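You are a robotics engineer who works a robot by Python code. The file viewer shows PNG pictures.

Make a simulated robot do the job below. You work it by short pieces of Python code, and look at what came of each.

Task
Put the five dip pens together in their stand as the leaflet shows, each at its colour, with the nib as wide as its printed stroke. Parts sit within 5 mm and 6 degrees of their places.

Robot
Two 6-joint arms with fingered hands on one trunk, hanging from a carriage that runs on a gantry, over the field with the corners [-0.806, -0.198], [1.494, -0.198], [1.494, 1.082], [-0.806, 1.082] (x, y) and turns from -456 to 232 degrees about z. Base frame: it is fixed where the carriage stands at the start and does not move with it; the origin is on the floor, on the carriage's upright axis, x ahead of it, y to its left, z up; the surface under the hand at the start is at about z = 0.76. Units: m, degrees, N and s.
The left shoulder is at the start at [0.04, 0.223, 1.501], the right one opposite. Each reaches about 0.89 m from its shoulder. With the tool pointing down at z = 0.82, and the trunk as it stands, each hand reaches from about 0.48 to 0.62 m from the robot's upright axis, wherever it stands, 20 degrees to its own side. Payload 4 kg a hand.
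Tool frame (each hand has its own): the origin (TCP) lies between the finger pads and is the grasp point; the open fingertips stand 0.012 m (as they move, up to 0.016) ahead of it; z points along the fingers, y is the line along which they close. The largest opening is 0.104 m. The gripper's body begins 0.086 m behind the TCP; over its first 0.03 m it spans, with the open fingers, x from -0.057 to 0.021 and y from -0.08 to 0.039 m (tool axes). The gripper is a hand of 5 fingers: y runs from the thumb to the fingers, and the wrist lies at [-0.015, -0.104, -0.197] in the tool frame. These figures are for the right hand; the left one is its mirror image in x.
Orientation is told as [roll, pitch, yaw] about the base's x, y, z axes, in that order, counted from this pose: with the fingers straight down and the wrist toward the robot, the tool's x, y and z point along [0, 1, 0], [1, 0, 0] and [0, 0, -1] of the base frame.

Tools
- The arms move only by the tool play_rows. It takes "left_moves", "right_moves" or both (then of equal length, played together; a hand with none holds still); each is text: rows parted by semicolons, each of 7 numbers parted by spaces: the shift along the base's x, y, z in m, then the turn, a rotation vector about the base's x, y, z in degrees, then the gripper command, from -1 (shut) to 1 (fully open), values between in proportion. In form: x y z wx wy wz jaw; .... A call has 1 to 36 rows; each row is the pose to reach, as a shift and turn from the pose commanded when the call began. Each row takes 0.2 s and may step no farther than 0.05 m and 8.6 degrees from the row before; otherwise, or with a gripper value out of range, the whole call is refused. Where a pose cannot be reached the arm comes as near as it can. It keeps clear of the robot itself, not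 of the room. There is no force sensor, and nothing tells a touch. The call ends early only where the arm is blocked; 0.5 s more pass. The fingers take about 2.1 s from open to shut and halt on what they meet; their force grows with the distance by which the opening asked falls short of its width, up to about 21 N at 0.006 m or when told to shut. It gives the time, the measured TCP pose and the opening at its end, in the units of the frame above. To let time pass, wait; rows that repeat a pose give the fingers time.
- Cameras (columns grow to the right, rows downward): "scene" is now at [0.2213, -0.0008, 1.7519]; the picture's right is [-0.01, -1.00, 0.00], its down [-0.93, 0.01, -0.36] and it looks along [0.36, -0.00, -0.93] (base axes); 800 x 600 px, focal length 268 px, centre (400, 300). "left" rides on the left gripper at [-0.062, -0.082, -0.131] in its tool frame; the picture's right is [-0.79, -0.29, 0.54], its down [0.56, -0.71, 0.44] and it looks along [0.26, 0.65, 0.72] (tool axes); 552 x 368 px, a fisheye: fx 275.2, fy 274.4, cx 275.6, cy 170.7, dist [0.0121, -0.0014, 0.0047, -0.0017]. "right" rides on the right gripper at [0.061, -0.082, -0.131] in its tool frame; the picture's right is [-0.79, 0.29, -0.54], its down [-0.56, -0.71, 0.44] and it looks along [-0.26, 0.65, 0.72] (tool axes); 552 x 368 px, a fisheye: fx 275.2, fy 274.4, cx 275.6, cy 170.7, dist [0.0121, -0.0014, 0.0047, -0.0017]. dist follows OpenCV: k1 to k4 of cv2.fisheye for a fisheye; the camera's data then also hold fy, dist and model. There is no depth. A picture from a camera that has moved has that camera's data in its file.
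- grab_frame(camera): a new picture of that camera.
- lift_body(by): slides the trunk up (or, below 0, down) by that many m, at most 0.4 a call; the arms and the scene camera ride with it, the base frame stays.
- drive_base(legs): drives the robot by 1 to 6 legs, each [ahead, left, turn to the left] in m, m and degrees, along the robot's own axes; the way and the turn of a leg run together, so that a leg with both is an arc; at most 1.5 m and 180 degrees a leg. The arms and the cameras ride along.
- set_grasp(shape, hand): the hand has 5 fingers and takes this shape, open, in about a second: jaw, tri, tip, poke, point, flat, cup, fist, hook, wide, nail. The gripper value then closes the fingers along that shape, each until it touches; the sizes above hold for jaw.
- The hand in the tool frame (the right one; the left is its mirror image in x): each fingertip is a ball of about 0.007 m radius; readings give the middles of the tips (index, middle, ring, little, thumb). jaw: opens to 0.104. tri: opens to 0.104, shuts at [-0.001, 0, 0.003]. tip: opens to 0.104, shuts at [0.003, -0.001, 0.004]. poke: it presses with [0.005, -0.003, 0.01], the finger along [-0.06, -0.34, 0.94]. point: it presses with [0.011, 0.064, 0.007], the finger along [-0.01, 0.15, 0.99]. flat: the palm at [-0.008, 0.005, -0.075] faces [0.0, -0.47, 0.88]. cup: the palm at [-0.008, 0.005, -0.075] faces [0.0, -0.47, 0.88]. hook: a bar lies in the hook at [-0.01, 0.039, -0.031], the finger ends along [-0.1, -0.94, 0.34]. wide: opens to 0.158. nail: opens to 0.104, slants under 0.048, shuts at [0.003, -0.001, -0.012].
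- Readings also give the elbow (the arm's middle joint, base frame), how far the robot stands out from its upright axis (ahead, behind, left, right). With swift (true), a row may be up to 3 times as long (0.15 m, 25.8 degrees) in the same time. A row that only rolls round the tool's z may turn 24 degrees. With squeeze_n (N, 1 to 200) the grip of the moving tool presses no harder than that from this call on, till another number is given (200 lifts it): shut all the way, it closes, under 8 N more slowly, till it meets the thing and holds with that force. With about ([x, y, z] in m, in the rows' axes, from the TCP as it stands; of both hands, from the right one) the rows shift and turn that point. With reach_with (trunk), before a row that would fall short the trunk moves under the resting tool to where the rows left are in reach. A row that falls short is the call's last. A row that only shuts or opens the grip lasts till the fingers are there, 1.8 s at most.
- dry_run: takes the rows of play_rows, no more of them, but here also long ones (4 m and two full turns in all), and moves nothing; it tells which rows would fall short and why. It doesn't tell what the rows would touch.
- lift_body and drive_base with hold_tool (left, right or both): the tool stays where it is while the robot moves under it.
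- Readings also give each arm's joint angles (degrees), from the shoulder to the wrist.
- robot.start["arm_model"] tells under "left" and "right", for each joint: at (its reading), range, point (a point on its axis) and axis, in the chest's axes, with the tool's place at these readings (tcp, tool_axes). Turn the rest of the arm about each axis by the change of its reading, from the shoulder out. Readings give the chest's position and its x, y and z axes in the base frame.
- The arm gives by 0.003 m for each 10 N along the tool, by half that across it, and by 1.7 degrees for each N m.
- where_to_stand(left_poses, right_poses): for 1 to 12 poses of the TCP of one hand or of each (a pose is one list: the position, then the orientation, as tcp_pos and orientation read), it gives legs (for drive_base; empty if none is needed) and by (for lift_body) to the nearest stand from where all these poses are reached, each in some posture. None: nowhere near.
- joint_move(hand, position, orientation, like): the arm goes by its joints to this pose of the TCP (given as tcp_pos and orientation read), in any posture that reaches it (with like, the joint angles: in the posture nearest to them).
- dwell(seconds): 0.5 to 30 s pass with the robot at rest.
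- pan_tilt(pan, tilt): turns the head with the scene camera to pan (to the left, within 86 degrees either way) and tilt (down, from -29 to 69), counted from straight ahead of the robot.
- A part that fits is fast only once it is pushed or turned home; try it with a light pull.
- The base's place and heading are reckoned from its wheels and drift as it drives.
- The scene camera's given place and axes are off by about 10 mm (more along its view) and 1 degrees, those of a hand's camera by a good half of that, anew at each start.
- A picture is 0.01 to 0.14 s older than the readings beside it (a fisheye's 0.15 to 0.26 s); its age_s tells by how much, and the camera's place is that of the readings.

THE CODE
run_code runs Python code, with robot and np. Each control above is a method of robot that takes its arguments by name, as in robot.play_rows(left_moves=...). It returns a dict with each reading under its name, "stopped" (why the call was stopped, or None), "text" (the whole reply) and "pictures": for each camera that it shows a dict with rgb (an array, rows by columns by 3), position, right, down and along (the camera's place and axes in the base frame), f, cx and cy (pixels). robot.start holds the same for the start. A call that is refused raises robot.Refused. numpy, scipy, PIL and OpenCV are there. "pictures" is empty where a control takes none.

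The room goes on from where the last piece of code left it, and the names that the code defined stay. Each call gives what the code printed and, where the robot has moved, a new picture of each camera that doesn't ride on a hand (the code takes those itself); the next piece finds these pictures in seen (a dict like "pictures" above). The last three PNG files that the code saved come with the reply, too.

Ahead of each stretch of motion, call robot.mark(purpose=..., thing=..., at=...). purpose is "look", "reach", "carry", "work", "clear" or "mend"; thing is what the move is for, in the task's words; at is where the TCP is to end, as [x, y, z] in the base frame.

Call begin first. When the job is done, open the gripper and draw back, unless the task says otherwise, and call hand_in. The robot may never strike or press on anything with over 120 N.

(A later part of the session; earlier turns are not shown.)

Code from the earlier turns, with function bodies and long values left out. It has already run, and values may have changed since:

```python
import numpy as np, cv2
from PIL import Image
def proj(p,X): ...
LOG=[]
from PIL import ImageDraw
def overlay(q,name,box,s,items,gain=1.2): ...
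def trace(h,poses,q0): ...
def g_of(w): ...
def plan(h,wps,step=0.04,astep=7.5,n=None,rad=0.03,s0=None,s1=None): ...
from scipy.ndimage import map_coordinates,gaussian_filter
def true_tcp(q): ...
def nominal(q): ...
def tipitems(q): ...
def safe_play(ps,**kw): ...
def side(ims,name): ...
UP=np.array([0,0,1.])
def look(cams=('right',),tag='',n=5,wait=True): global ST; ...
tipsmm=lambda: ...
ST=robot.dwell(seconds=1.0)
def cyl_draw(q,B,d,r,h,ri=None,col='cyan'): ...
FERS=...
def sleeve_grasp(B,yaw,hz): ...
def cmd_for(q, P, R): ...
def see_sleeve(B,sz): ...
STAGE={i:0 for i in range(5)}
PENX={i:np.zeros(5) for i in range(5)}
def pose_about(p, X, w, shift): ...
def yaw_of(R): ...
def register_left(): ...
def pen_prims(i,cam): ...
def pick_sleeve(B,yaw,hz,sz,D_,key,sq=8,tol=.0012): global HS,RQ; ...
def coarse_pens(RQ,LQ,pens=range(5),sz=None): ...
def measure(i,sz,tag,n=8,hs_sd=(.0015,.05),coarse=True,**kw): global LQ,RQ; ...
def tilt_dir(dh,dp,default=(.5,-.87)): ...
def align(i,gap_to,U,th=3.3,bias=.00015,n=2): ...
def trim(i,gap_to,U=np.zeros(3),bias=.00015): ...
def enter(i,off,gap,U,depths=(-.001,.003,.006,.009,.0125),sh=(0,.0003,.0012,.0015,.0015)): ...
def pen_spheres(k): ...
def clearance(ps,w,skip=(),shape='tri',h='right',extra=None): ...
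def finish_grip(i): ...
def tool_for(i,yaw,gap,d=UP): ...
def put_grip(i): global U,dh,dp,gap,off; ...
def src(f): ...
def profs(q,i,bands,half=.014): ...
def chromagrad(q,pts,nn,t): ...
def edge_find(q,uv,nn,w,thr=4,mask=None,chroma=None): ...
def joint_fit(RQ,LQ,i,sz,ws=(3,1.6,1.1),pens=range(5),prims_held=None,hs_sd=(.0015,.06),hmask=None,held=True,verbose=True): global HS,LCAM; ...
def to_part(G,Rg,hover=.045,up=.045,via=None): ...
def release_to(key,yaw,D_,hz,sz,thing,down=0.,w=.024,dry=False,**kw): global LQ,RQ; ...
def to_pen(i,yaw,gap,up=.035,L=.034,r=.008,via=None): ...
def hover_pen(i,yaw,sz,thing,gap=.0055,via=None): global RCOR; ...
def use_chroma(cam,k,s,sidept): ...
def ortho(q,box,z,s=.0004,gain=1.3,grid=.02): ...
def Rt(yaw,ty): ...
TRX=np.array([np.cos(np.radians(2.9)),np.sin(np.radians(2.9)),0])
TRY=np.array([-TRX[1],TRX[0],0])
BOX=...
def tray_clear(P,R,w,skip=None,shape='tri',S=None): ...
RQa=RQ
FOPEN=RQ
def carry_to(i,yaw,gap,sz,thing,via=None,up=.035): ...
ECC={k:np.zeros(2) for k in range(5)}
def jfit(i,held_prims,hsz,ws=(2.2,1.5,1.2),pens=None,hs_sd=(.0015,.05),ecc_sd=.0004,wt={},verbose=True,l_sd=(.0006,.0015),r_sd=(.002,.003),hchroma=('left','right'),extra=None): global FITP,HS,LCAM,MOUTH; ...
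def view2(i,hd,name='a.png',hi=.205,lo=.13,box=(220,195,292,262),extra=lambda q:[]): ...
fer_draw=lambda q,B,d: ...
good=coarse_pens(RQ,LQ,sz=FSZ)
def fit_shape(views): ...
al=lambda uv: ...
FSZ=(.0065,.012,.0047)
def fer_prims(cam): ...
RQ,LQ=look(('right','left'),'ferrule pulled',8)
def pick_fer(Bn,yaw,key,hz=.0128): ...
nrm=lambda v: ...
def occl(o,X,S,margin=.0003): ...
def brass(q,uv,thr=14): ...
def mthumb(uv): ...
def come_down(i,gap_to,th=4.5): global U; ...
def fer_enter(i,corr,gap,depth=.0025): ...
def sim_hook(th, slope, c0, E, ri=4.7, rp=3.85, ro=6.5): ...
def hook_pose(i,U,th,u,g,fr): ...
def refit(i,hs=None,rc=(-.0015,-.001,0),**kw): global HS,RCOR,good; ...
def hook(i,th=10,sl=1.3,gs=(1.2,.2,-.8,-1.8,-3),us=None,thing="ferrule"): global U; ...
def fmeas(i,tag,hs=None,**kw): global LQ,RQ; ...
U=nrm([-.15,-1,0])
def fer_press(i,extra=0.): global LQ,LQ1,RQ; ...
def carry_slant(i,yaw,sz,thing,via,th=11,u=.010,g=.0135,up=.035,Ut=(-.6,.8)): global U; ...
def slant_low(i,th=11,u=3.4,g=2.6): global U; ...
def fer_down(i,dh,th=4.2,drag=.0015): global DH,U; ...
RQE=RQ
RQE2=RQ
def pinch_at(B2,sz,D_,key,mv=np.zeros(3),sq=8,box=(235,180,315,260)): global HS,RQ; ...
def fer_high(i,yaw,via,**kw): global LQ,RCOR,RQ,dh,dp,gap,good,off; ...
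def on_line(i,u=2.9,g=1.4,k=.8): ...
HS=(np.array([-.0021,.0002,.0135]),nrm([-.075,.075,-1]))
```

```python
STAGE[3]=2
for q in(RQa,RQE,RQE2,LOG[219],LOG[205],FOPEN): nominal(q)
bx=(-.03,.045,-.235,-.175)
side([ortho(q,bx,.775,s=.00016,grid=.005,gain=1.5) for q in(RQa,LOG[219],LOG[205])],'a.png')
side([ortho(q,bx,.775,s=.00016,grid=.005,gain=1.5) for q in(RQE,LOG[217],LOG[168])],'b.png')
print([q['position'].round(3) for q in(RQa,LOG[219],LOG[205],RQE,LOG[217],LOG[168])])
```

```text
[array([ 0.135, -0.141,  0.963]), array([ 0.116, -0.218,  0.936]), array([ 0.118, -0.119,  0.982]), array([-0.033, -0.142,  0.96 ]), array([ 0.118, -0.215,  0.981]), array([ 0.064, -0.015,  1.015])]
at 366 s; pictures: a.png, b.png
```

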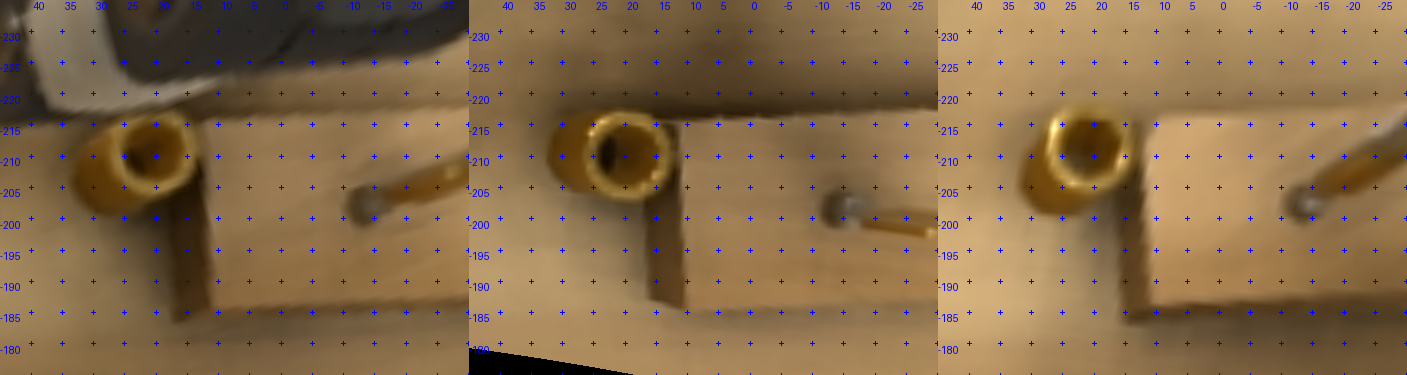

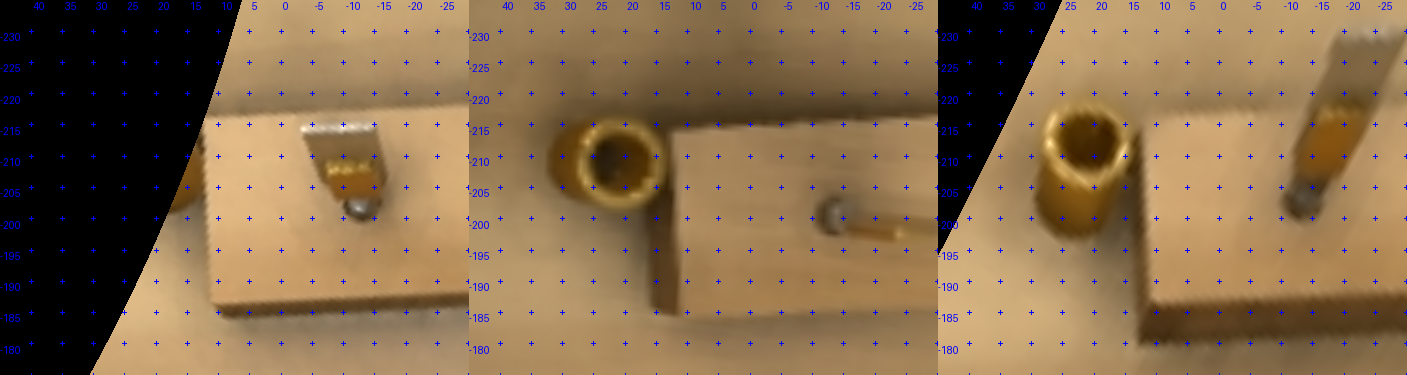

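```python
BOX[0]=(np.array([-.1085,-.2071,.7705]),np.array([.1205,.015,.0045]));FERS['d']=(.0222,-.2099,.766)
for yaw in(-65,-70,-75):
    G,R=sleeve_grasp(FERS['d'],yaw,.0135);G=G+[.001,0,0];t=trace('right',[(G+[0,0,.1],R),(G+[0,0,.045],R),(G,R)],[10,37,0,55,30,-44,10]);print(yaw,tray_clear(G,R,.019,'d'),tray_clear(G,R,.005,'d'),'margin',t[:,7].min().round(0),'sv',t[:,8].min().round(1),t[-1,:6].round(0))
via=[(.29,-.185,.96,-72),(.12,-.205,.90,-71),(.03,-.21,.85,-70)]
Bn=release_to('d',-70,FERS,.0135,FSZ,"ferrule",w=.02,via=via,up=.031,down=.006,hover=.04)
```

```text
-65 -2.7 -0.0 margin 38.0 sv 3.6 [  2.  44.  53.  72. -33. -37.]
-70 -1.1 0.3 margin 41.0 sv 3.7 [  0.  43.  56.  65. -31. -25.]
-75 0.5 -0.7 margin 43.0 sv 3.8 [ -1.  42.  58.  56. -29. -14.]
[ 12.  27.  26.  56.  90. 123. 159. 196. 227. 253. 274. 283. 284.]
n 10 pens 56.0 left hand 304 margin 39.0 sv 4.2 maxdq 10.0 end [ -7.  48.  67.  61. -32. -14.]
[  9.  23.  23.  55.  89. 123. 159. 196. 227. 253. 274. 283. 284.]
n 10 pens 55.0 left hand 303 margin 39.0 sv 4.2 maxdq 10.0 end [ -7.  48.  67.  61. -32. -14.]
right n 13 t 370.9 pos [0.027, -0.207, 0.8193] err mm [ 6.7  2.4 -0.2] deg [-0.34 -0.23  0.1 ] w 0.0236 q [-7.4, 47.9, 0.0, 67.7, 60.6, -31.3, -12.4] chest [0.3862, 0.4555, 1.3881]
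part moved by mm [-0.7  0.4  0. ] 31 0.78
at 371 s; pictures: scene, a.png
```

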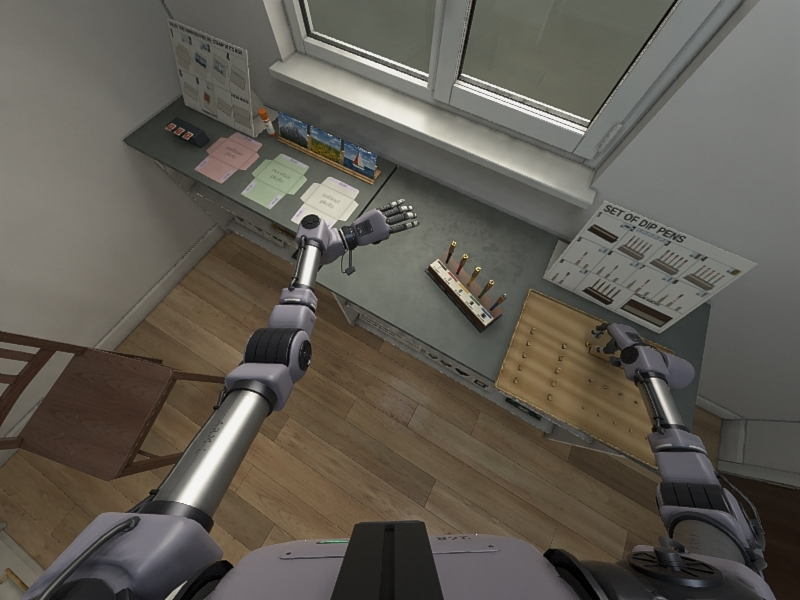

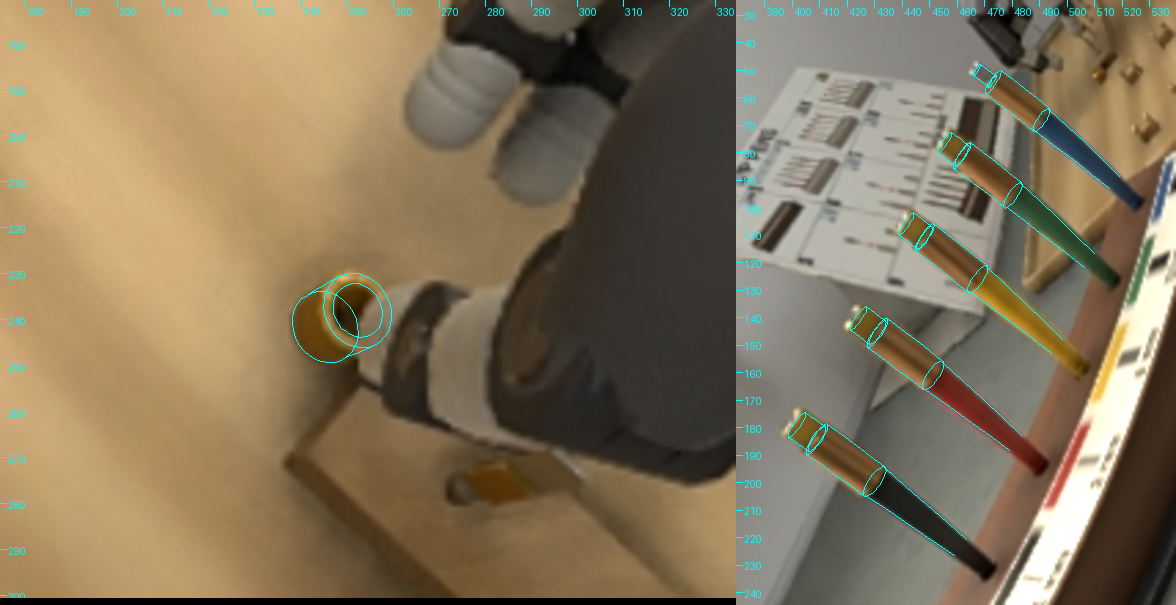

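```python
G,R=sleeve_grasp(Bn,-75,.0135);G=G+[.0012,0,0];Pc,Rc=cmd_for(RQ,G+[0,0,.0075],R)
ps=plan('right',[(Pc+[0,0,.015],Rc),(Pc,Rc)],step=.022,s1=.2,rad=.01);safe_play(ps,rj=[g_of(.0195)]*len(ps))
RQ,=look(('right',),'at sleeve',6);nominal(RQ);B2,t=see_sleeve(Bn,FSZ)
rk=np.array([BOX[0][0]+TRX*.1205*a+TRY*.015*b+[0,0,.0045] for a,b in((.5,1),(1,1),(1,-1),(.5,-1))])
overlay(RQ,'a.png',(200,165,330,285),7,cyl_draw(RQ,B2,UP,*FSZ)+tipitems(RQ)+[(proj(RQ,rk),'yellow')],1.6)
P,R_=true_tcp(RQ);tp=P+np.array(ST['right_fingertips'])@R_.T;print((tp*1000).round(1),B2*1000)
```

```text
right n 4 t 373.3 pos [0.0223, -0.2093, 0.7856] err mm [ 4.9  1.2 -1.3] deg [-0.52 -0.38  0.3 ] w 0.0202 q [-1.9, 43.0, 0.0, 58.6, 57.3, -29.3, -13.6] chest [0.3863, 0.4554, 1.3881]
sleeve in tool mm [-0.1  1.7  0. ] 48 1.08 height 19.5 [[6.4, 17.7, 4.0], [-11.1, 17.6, 4.3], [0.5, -18.1, 3.0]]
[[  33.1 -224.6  781.6]
 [  16.2 -229.1  781.2]
 [  -4.7 -209.1  840.7]
 [ -20.6 -211.   846.9]
 [  18.1 -191.6  782.5]] [  22.6189 -210.8413  766.    ]
at 374 s; pictures: scene, a.png
```

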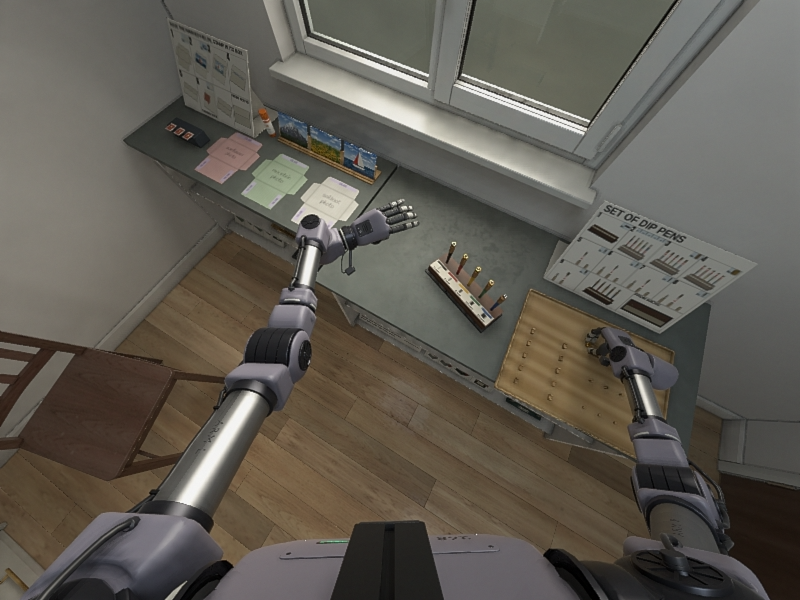

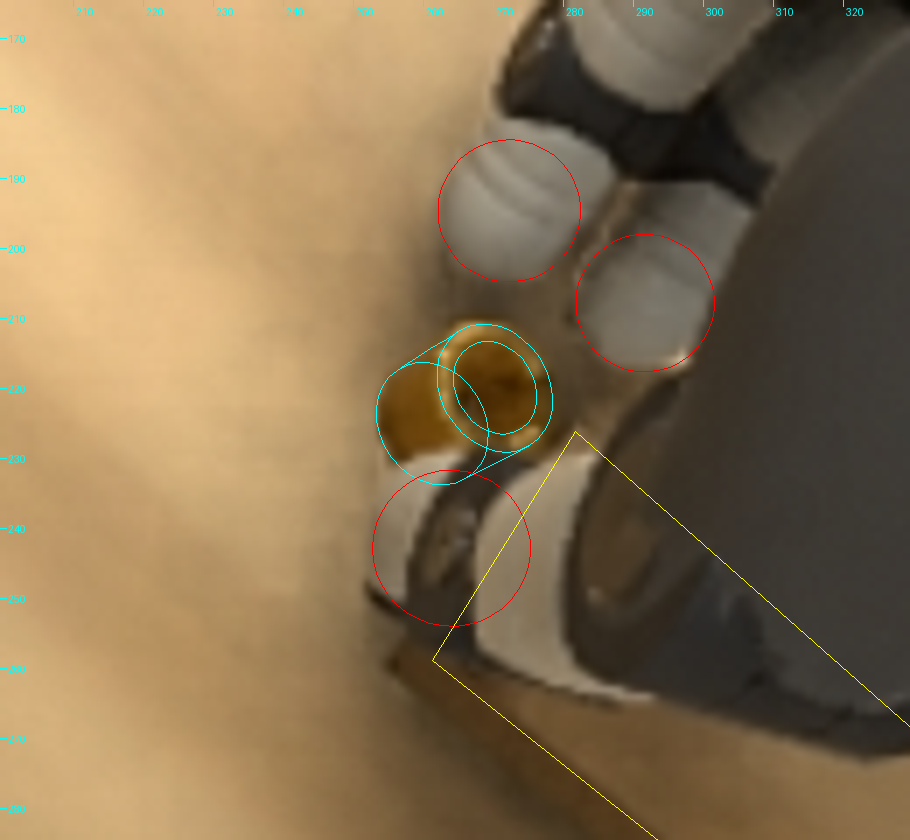

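```python
mv=R_@np.array([.0024,.0009,0])*[1,1,0]+[0,0,-.006];pinch_at(B2,FSZ,FERS,'d',mv=mv);print(HS)
```

```text
closed 0.0068 [[6.2, 10.0, 3.4], [-10.8, 11.1, 4.6], [0.0, -9.8, 3.5]] [0.0227, -0.2089, 0.7801]
(array([-0.0026,  0.0007,  0.0135]), array([ 0.0035,  0.0035, -0.9999]))
at 376 s; pictures: scene, c.png
```

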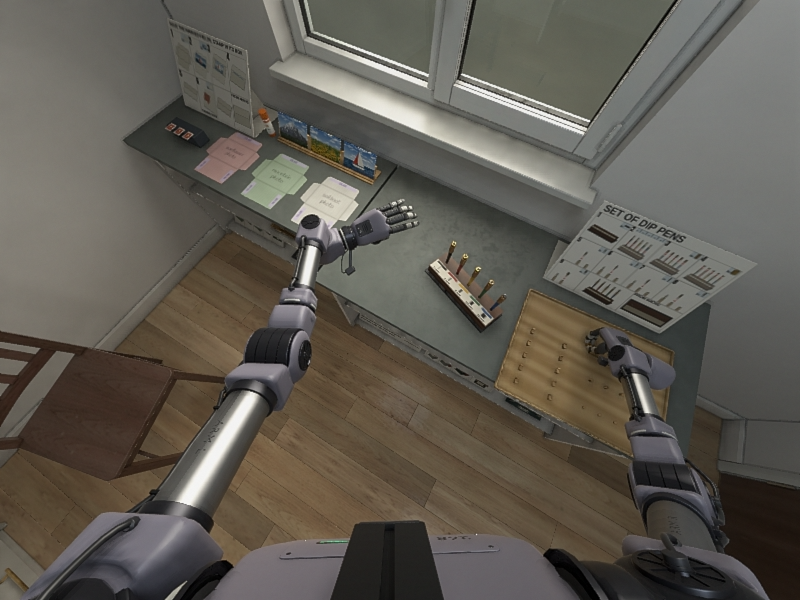

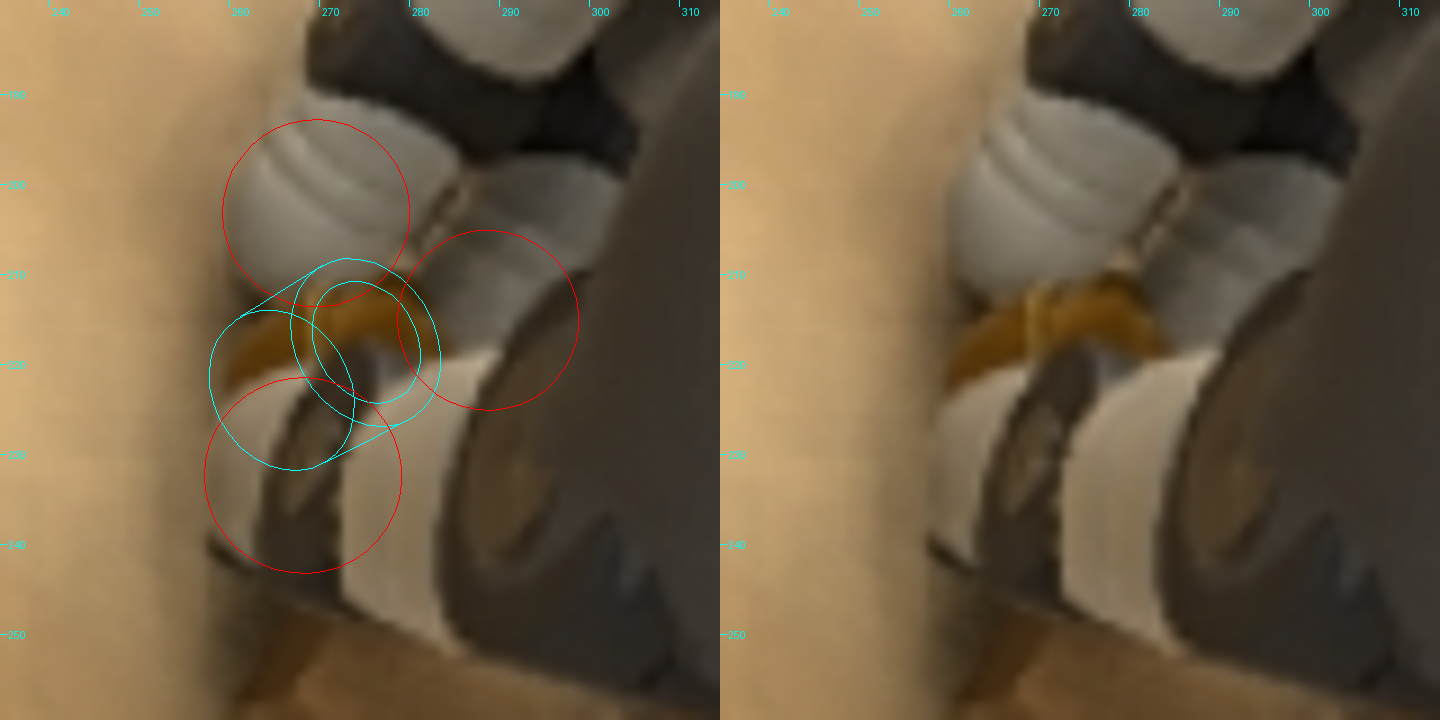

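```python
HS=(np.array([-.0018,.0018,.0135]),nrm([-.015,.03,-1]));EO=np.array([.0035,.0003,-.0003])
fer_high(4,-77,[(.10,-.205,.885,-76),(.26,-.19,.958,-77)],up=.04,Ut=(-.35,.94))
```

```text
[271. 271. 251. 229. 207. 187. 152. 118.  87.  53.  34.  21.  15.]
n 13 pens 15.0 left hand 253 margin 29.0 sv 4.0 maxdq 13.0 end [ 11.  10. 102.   4. -86.  20.]
right n 13 t 378.5 pos [0.3586, -0.1559, 0.9568] err mm [3.8 1.8 0.4] deg [-0.53 -0.13  0.14] w 0.0055 q [11.1, 10.1, 0.0, 102.6, 3.6, -85.3, 19.9] chest [0.386, 0.4555, 1.3881]
[0, 1, 2, 3, 4] {0: [0.6, -1.0], 1: [0.2, 0.2], 2: [-0.3, 0.2], 3: [-0.7, 0.2], 4: [-0.3, 0.2]}
  offset mm [-1.33 -8.2 ] gap 14.0 tilt part [ -4.4 -10.1] pen [-0.9 -0.2] | in hand [-0.8  0.1 11.9] [-2.7  1.3] | cam [-3.4 -1.1 -1.8] ecc [ 0.09 -0.56] top [0.07] n [('rg', 50), ('rm', 33), ('rh', 26), ('lg', 52), ('lm', 16), ('lh', 23)] res 0.7
U [-0.1292 -0.9916  0.    ] [[6.2, 10.0, 3.4], [-9.8, 9.2, 4.1], [1.0, -11.5, 2.8]]
at 379 s; pictures: scene, a.png, b.png
```

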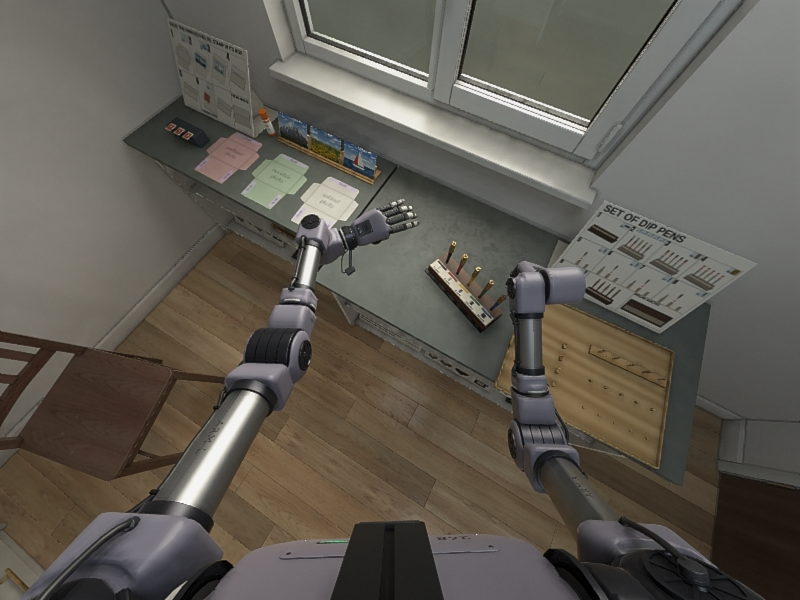

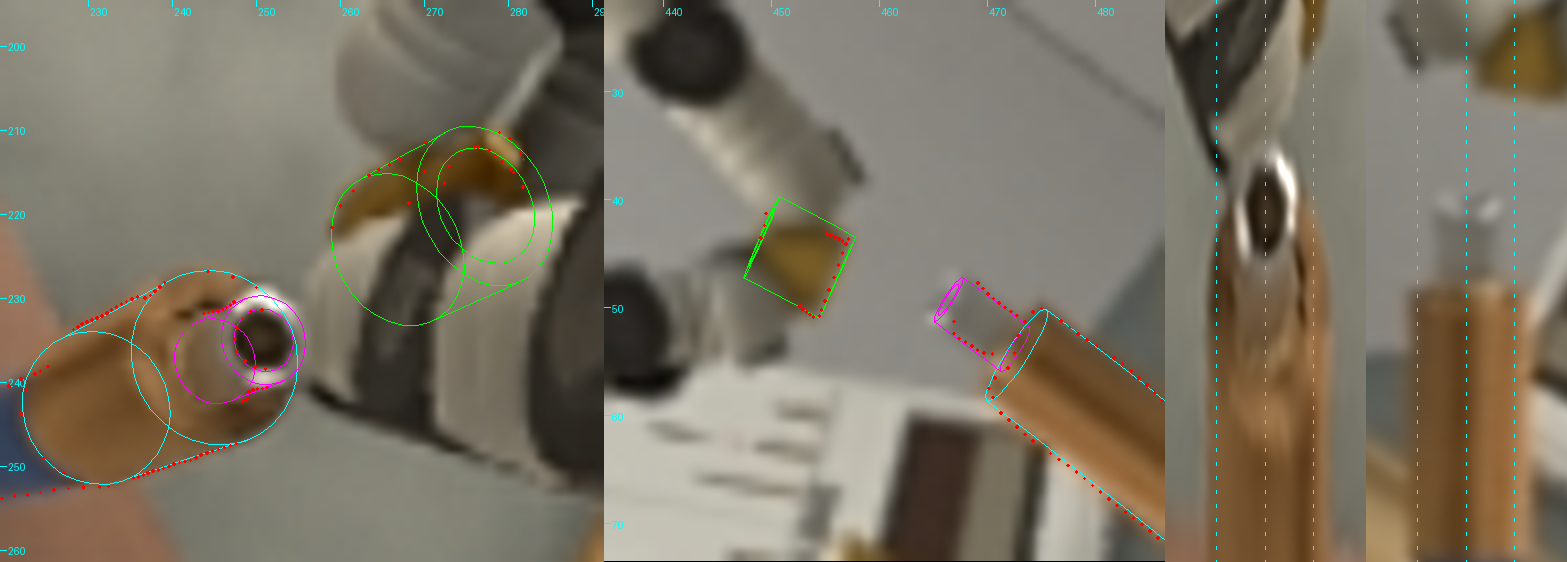

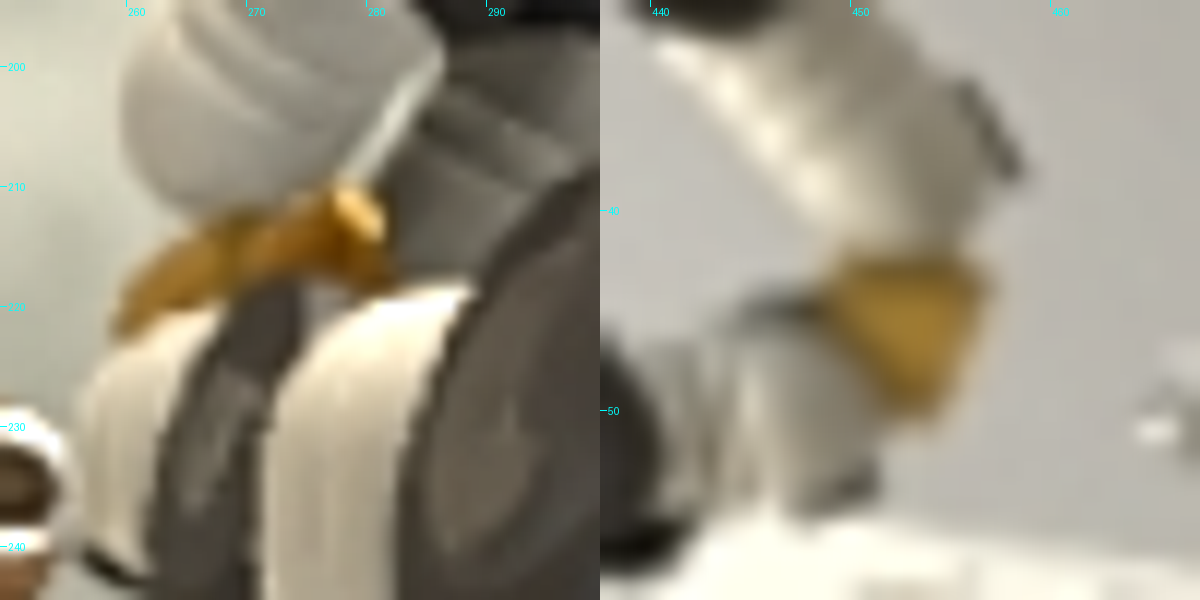

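```python
off,gap,dh,dp=slant_low(4,th=11.5,g=2.8);print(U,off@U*1000,np.cross(U,off)[2]*1000)
```

```text
[0, 1, 2, 3, 4] {0: [0.9, -0.5], 1: [0.9, 0.4], 2: [0.2, 0.6], 3: [-0.3, 0.4], 4: [0.4, 0.4]}
  offset mm [-0.07 -2.27] gap 2.2 tilt part [ -4.7 -10.2] pen [-0.8 -0.2] | in hand [-0.9 -0.4 11.4] [-2.7  1.3] | cam [-4.5 -1.6 -1.3] ecc [ 0.13 -0.59] top [0.] n [('rg', 35), ('rh', 26), ('lg', 52), ('lm', 16), ('lh', 19)] res 0.71
[-0.235 -0.972  0.   ] 2.2199597099198076 0.46515736282655523
at 381 s; pictures: scene, a.png
```

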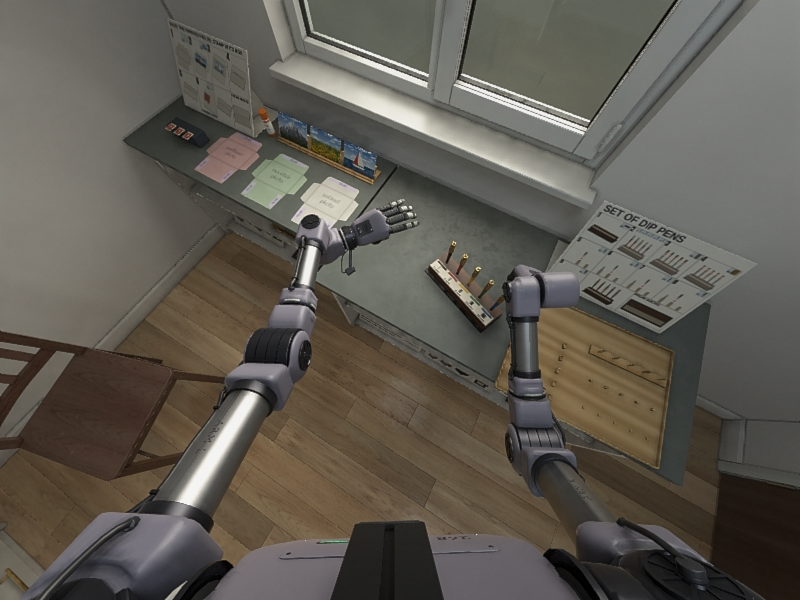

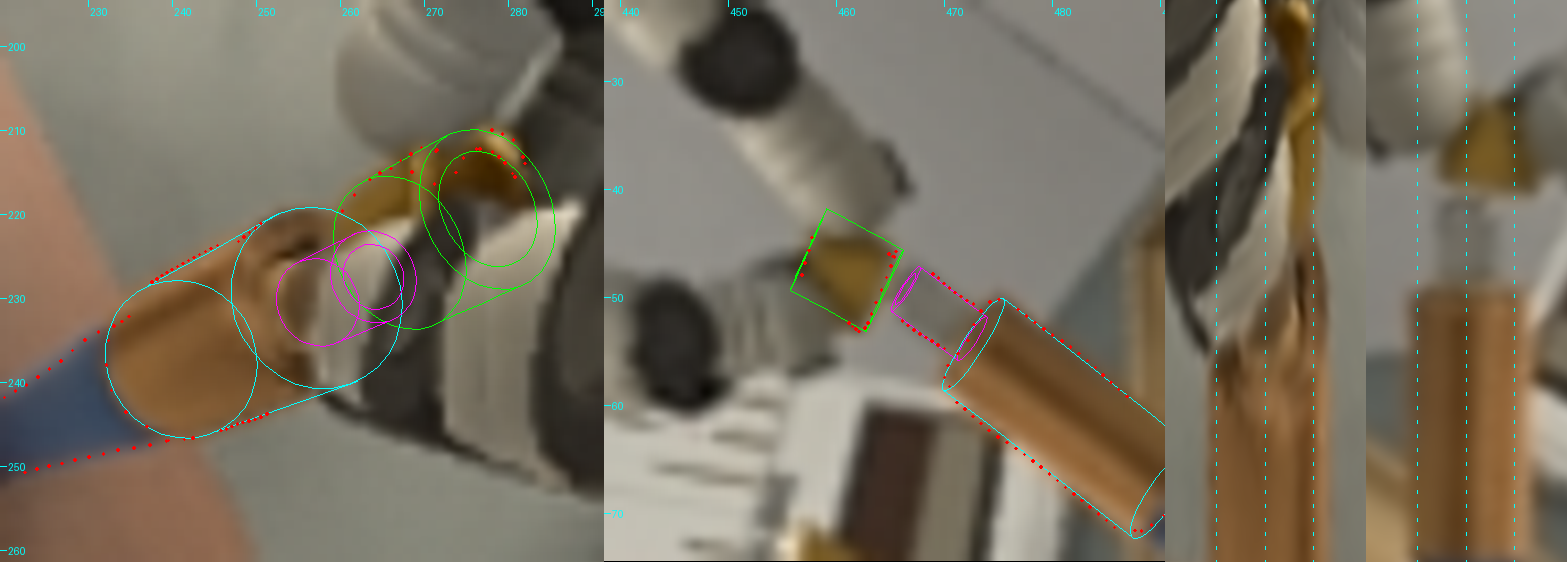

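```python
hook(4,th=11,gs=(1.,.1,-.7,-1.5,-3.),us=[1.2,-.4,-1.8,-2.6,-2.6]);off,gap,dh,dp=fmeas(4,'on 4',hs_sd=(.0003,.005),ws=(2,1.4,1.2));print(tipsmm())
```

```text
lag [-1.2 -0.3  0.6]
[0, 1, 2, 3, 4] {0: [0.9, -0.7], 1: [0.6, 0.2], 2: [-0.1, 0.4], 3: [-0.7, -0.1], 4: [-1.4, -0.3]}
  offset mm [3.79 3.17] gap -2.4 tilt part [ -4.4 -10.2] pen [-2.4 -0.7] | in hand [-0.7 -0.5 11.5] [-2.7  1.3] | cam [-3.2 -1.8 -1. ] ecc [ 0.01 -0.57] top [0.] n [('rg', 13), ('rh', 28), ('lg', 52), ('lm', 9), ('lh', 18)] res 0.74
[[6.2, 10.0, 3.4], [-9.8, 9.2, 4.1], [0.5, -9.6, 3.0]]
at 382 s; pictures: scene, a.png
```

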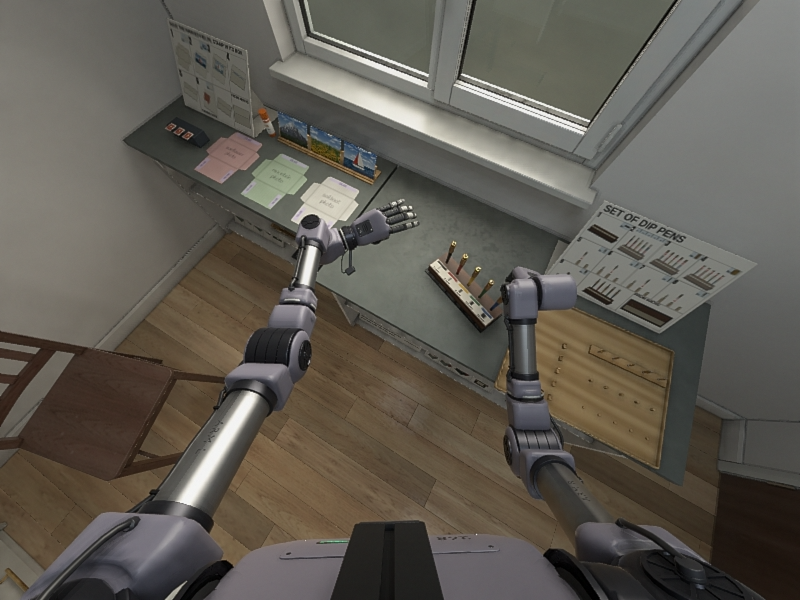

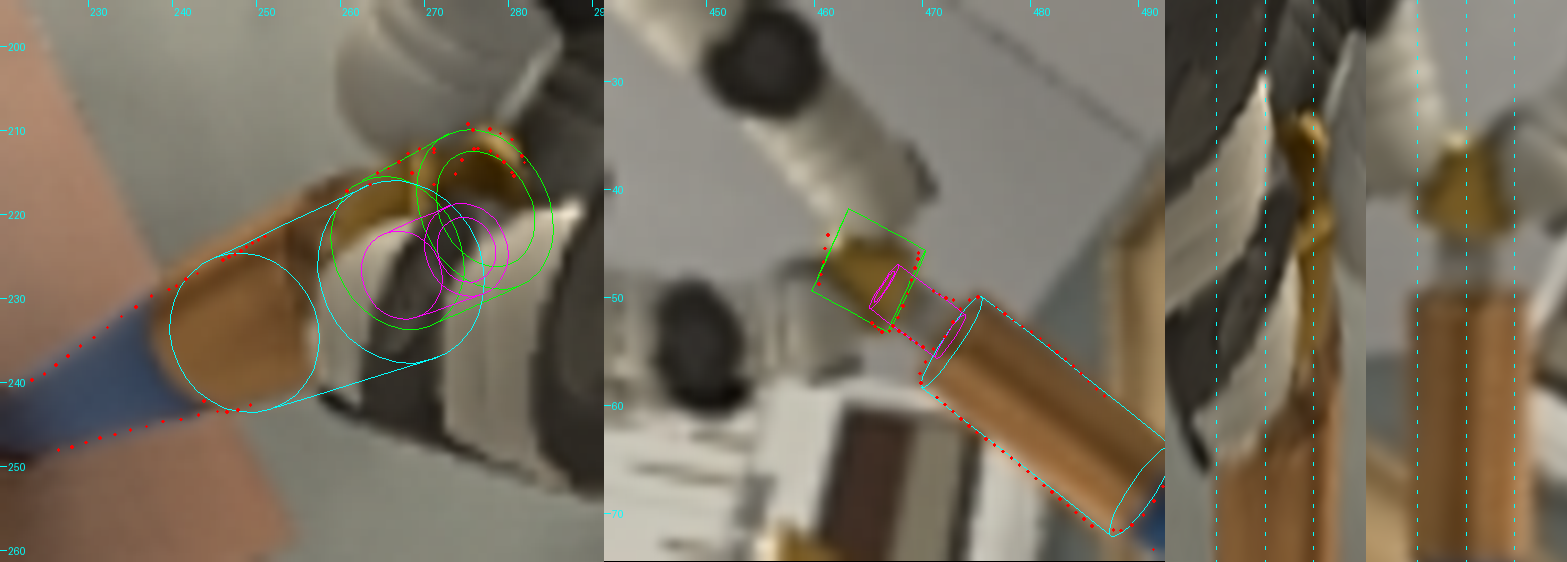

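```python
PENX[4]=np.array([0,0,-.008,.006,0]);RCOR=np.array([-.0035,-.0015,-.001]);ECC[4]=np.array([.0001,-.00056])
off,gap,dh,dp=jfit(4,fer_prims,FSZ,pens=good,hs_sd=(.0003,.005),ecc_sd=.00005,wt={('r','m'):0},ws=(2,1.4,1.2));view2(4,fer_draw,hi=.19,lo=.115)
```

```text
offset mm [0.72 1.12] gap -2.8 tilt part [ -3.8 -10.4] pen [0.5 0.5] | in hand [-0.6 -0.5 11.5] [-2.8  1.4] | cam [-1.4 -1.6 -1.1] ecc [ 0.12 -0.58] top [-0.] n [('rg', 19), ('rh', 27), ('lg', 51), ('lm', 8), ('lh', 19)] res 0.72
at 382 s; pictures: a.png
```

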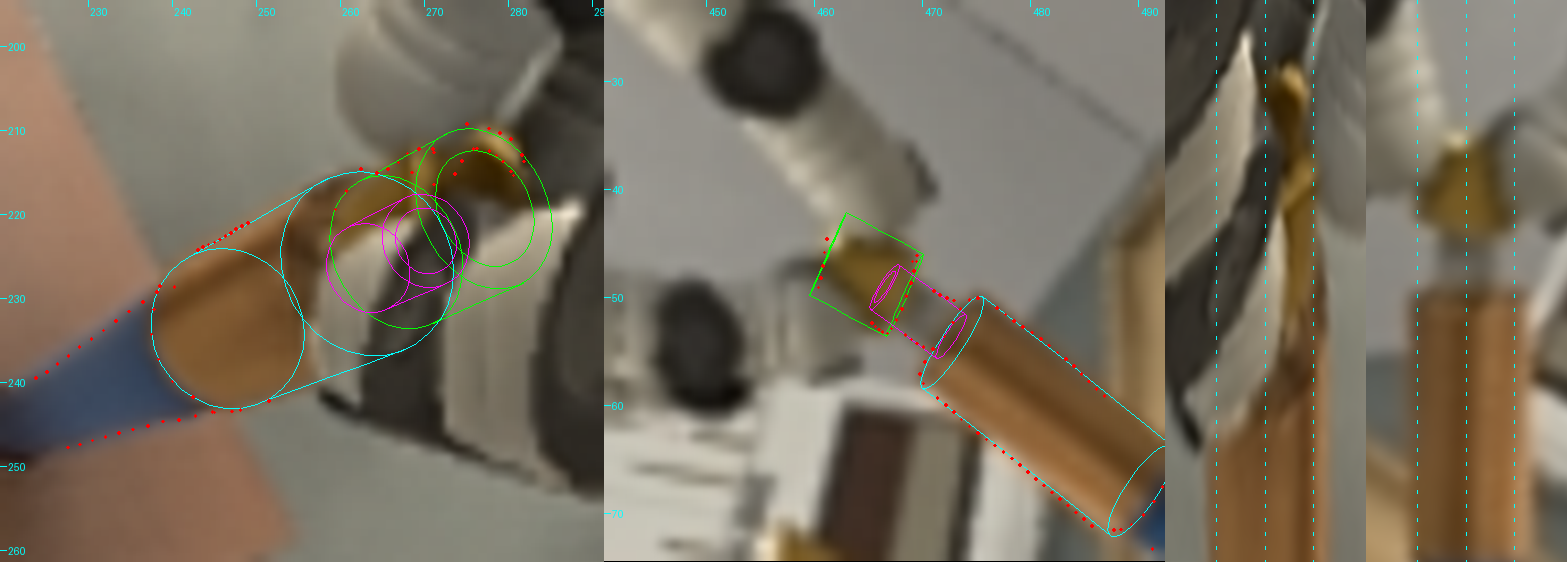

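```python
off,gap,dh,dp=fer_down(4,np.array([-.06,-.185,1]),drag=.002)
```

```text
lag [ 0.4 -0.8  1.2]
[0, 1, 2, 3, 4] {0: [0.6, -1.0], 1: [0.4, 0.2], 2: [-0.1, 0.6], 3: [-0.5, 0.4], 4: [-0.1, -1.0]}
  offset mm [0.53 1.6 ] gap -10.4 tilt part [-2. -4.] pen [-0.7 -1.7] | in hand [-0.6 -0.5 11.5] [-2.8  1.4] | cam [-2.6 -0.4 -0.4] ecc [ 0.24 -0.56] top [0.] n [('rg', 20), ('rh', 33), ('lg', 48), ('lh', 5)] res 0.64
at 384 s; pictures: scene, a.png, b.png
```

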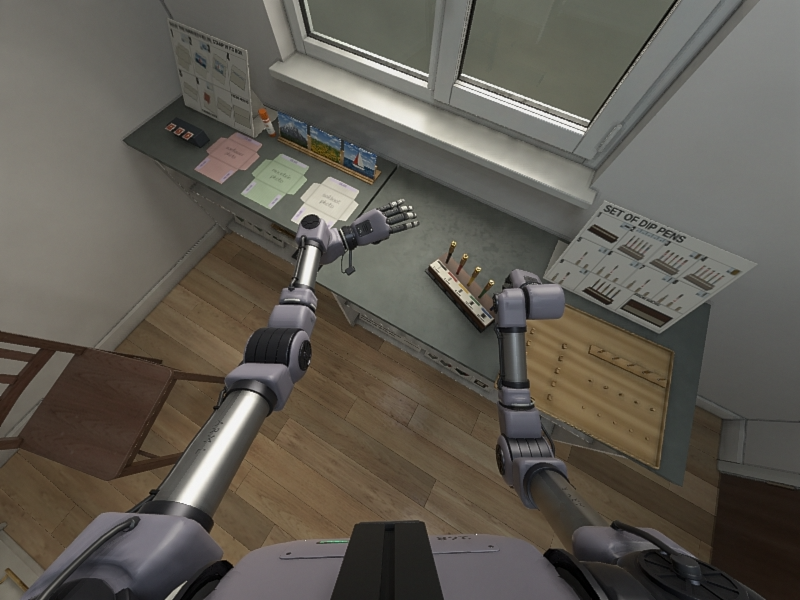

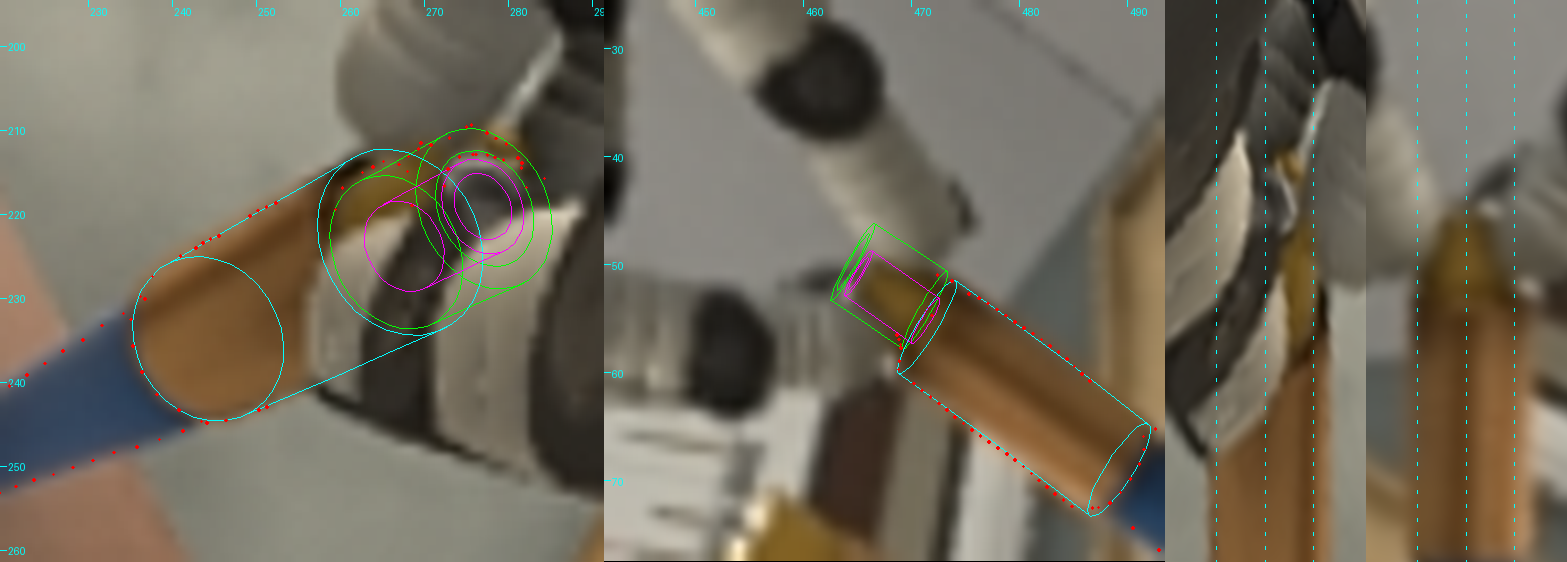

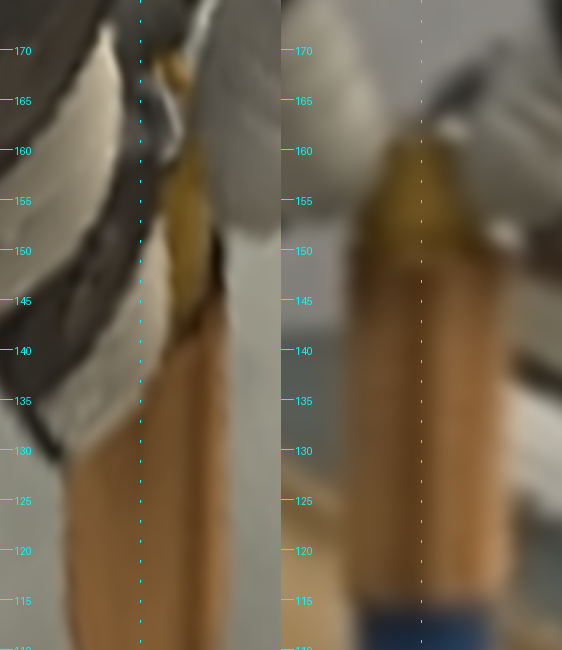

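```python
fer_press(4,extra=.0005)
```

```text
pressed, lag [ 5.9 -0.3  3.8]
at 388 s; pictures: scene, a.png, b.png
```

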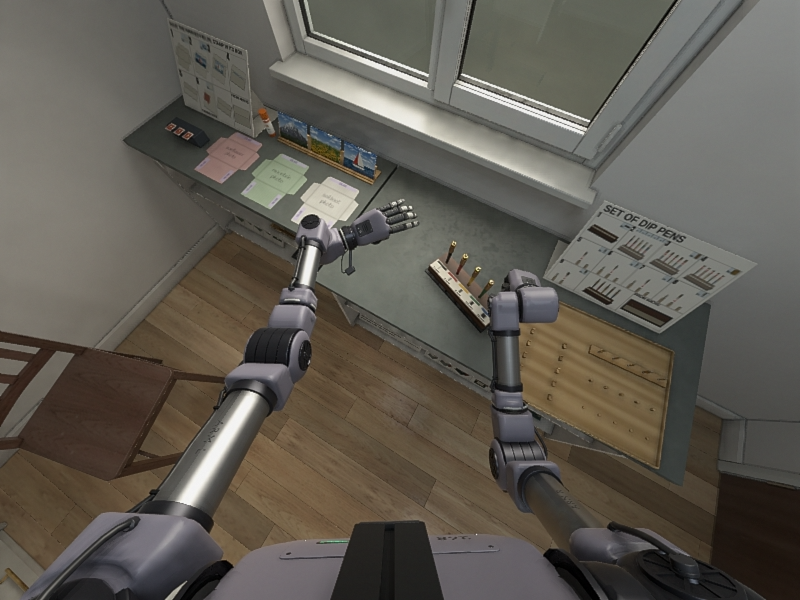

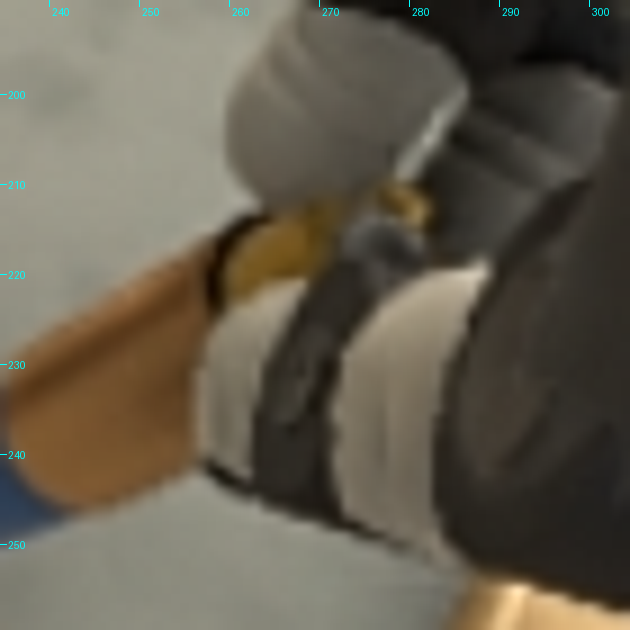

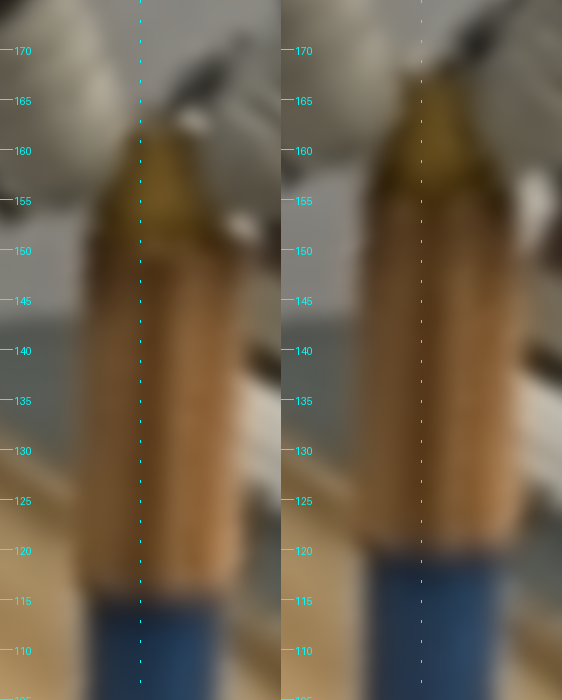

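```python
STAGE[4]=2
def face(q,C,ex=-TRX,hw=.012,lo=-.004,hi=.032,s=.00008,gain=1.6,ez=UP):
    us=np.arange(-hw,hw,s);vs=np.arange(hi,lo,-s);Uu,Vv=np.meshgrid(us,vs);uv=proj(q,C+Uu.reshape(-1,1)*ex+Vv.reshape(-1,1)*ez)
    im=np.stack([map_coordinates(q['rgb'][...,c].astype(float),[uv[:,1],uv[:,0]],order=3,cval=0) for c in range(3)],-1).reshape(*Uu.shape,3);a=Image.fromarray(np.clip(im*gain,0,255).astype(np.uint8));D_=ImageDraw.Draw(a)
    for v in np.arange(np.ceil(lo/.005)*.005,hi,.005):
        D_.text((0,(hi-v)/s-5),'%d'%round(v*1000),fill='blue')
        for u in np.arange(-.01,.0101,.005): x,y=(u+hw)/s,(hi-v)/s;D_.line([x-2,y,x+2,y],fill='blue');D_.line([x,y-2,x,y+2],fill='blue')
    return a
NIBX=[np.array([-.0125-.0479*k,-.2020-.00243*k,.775]) for k in range(5)]
side([face(RQE2,p) for p in NIBX],'a.png');side([face(LOG[168],p) for p in NIBX],'b.png');side([face(LOG[193],p) for p in NIBX],'c.png')
```

```text
at 388 s; pictures: a.png, b.png, c.png
```

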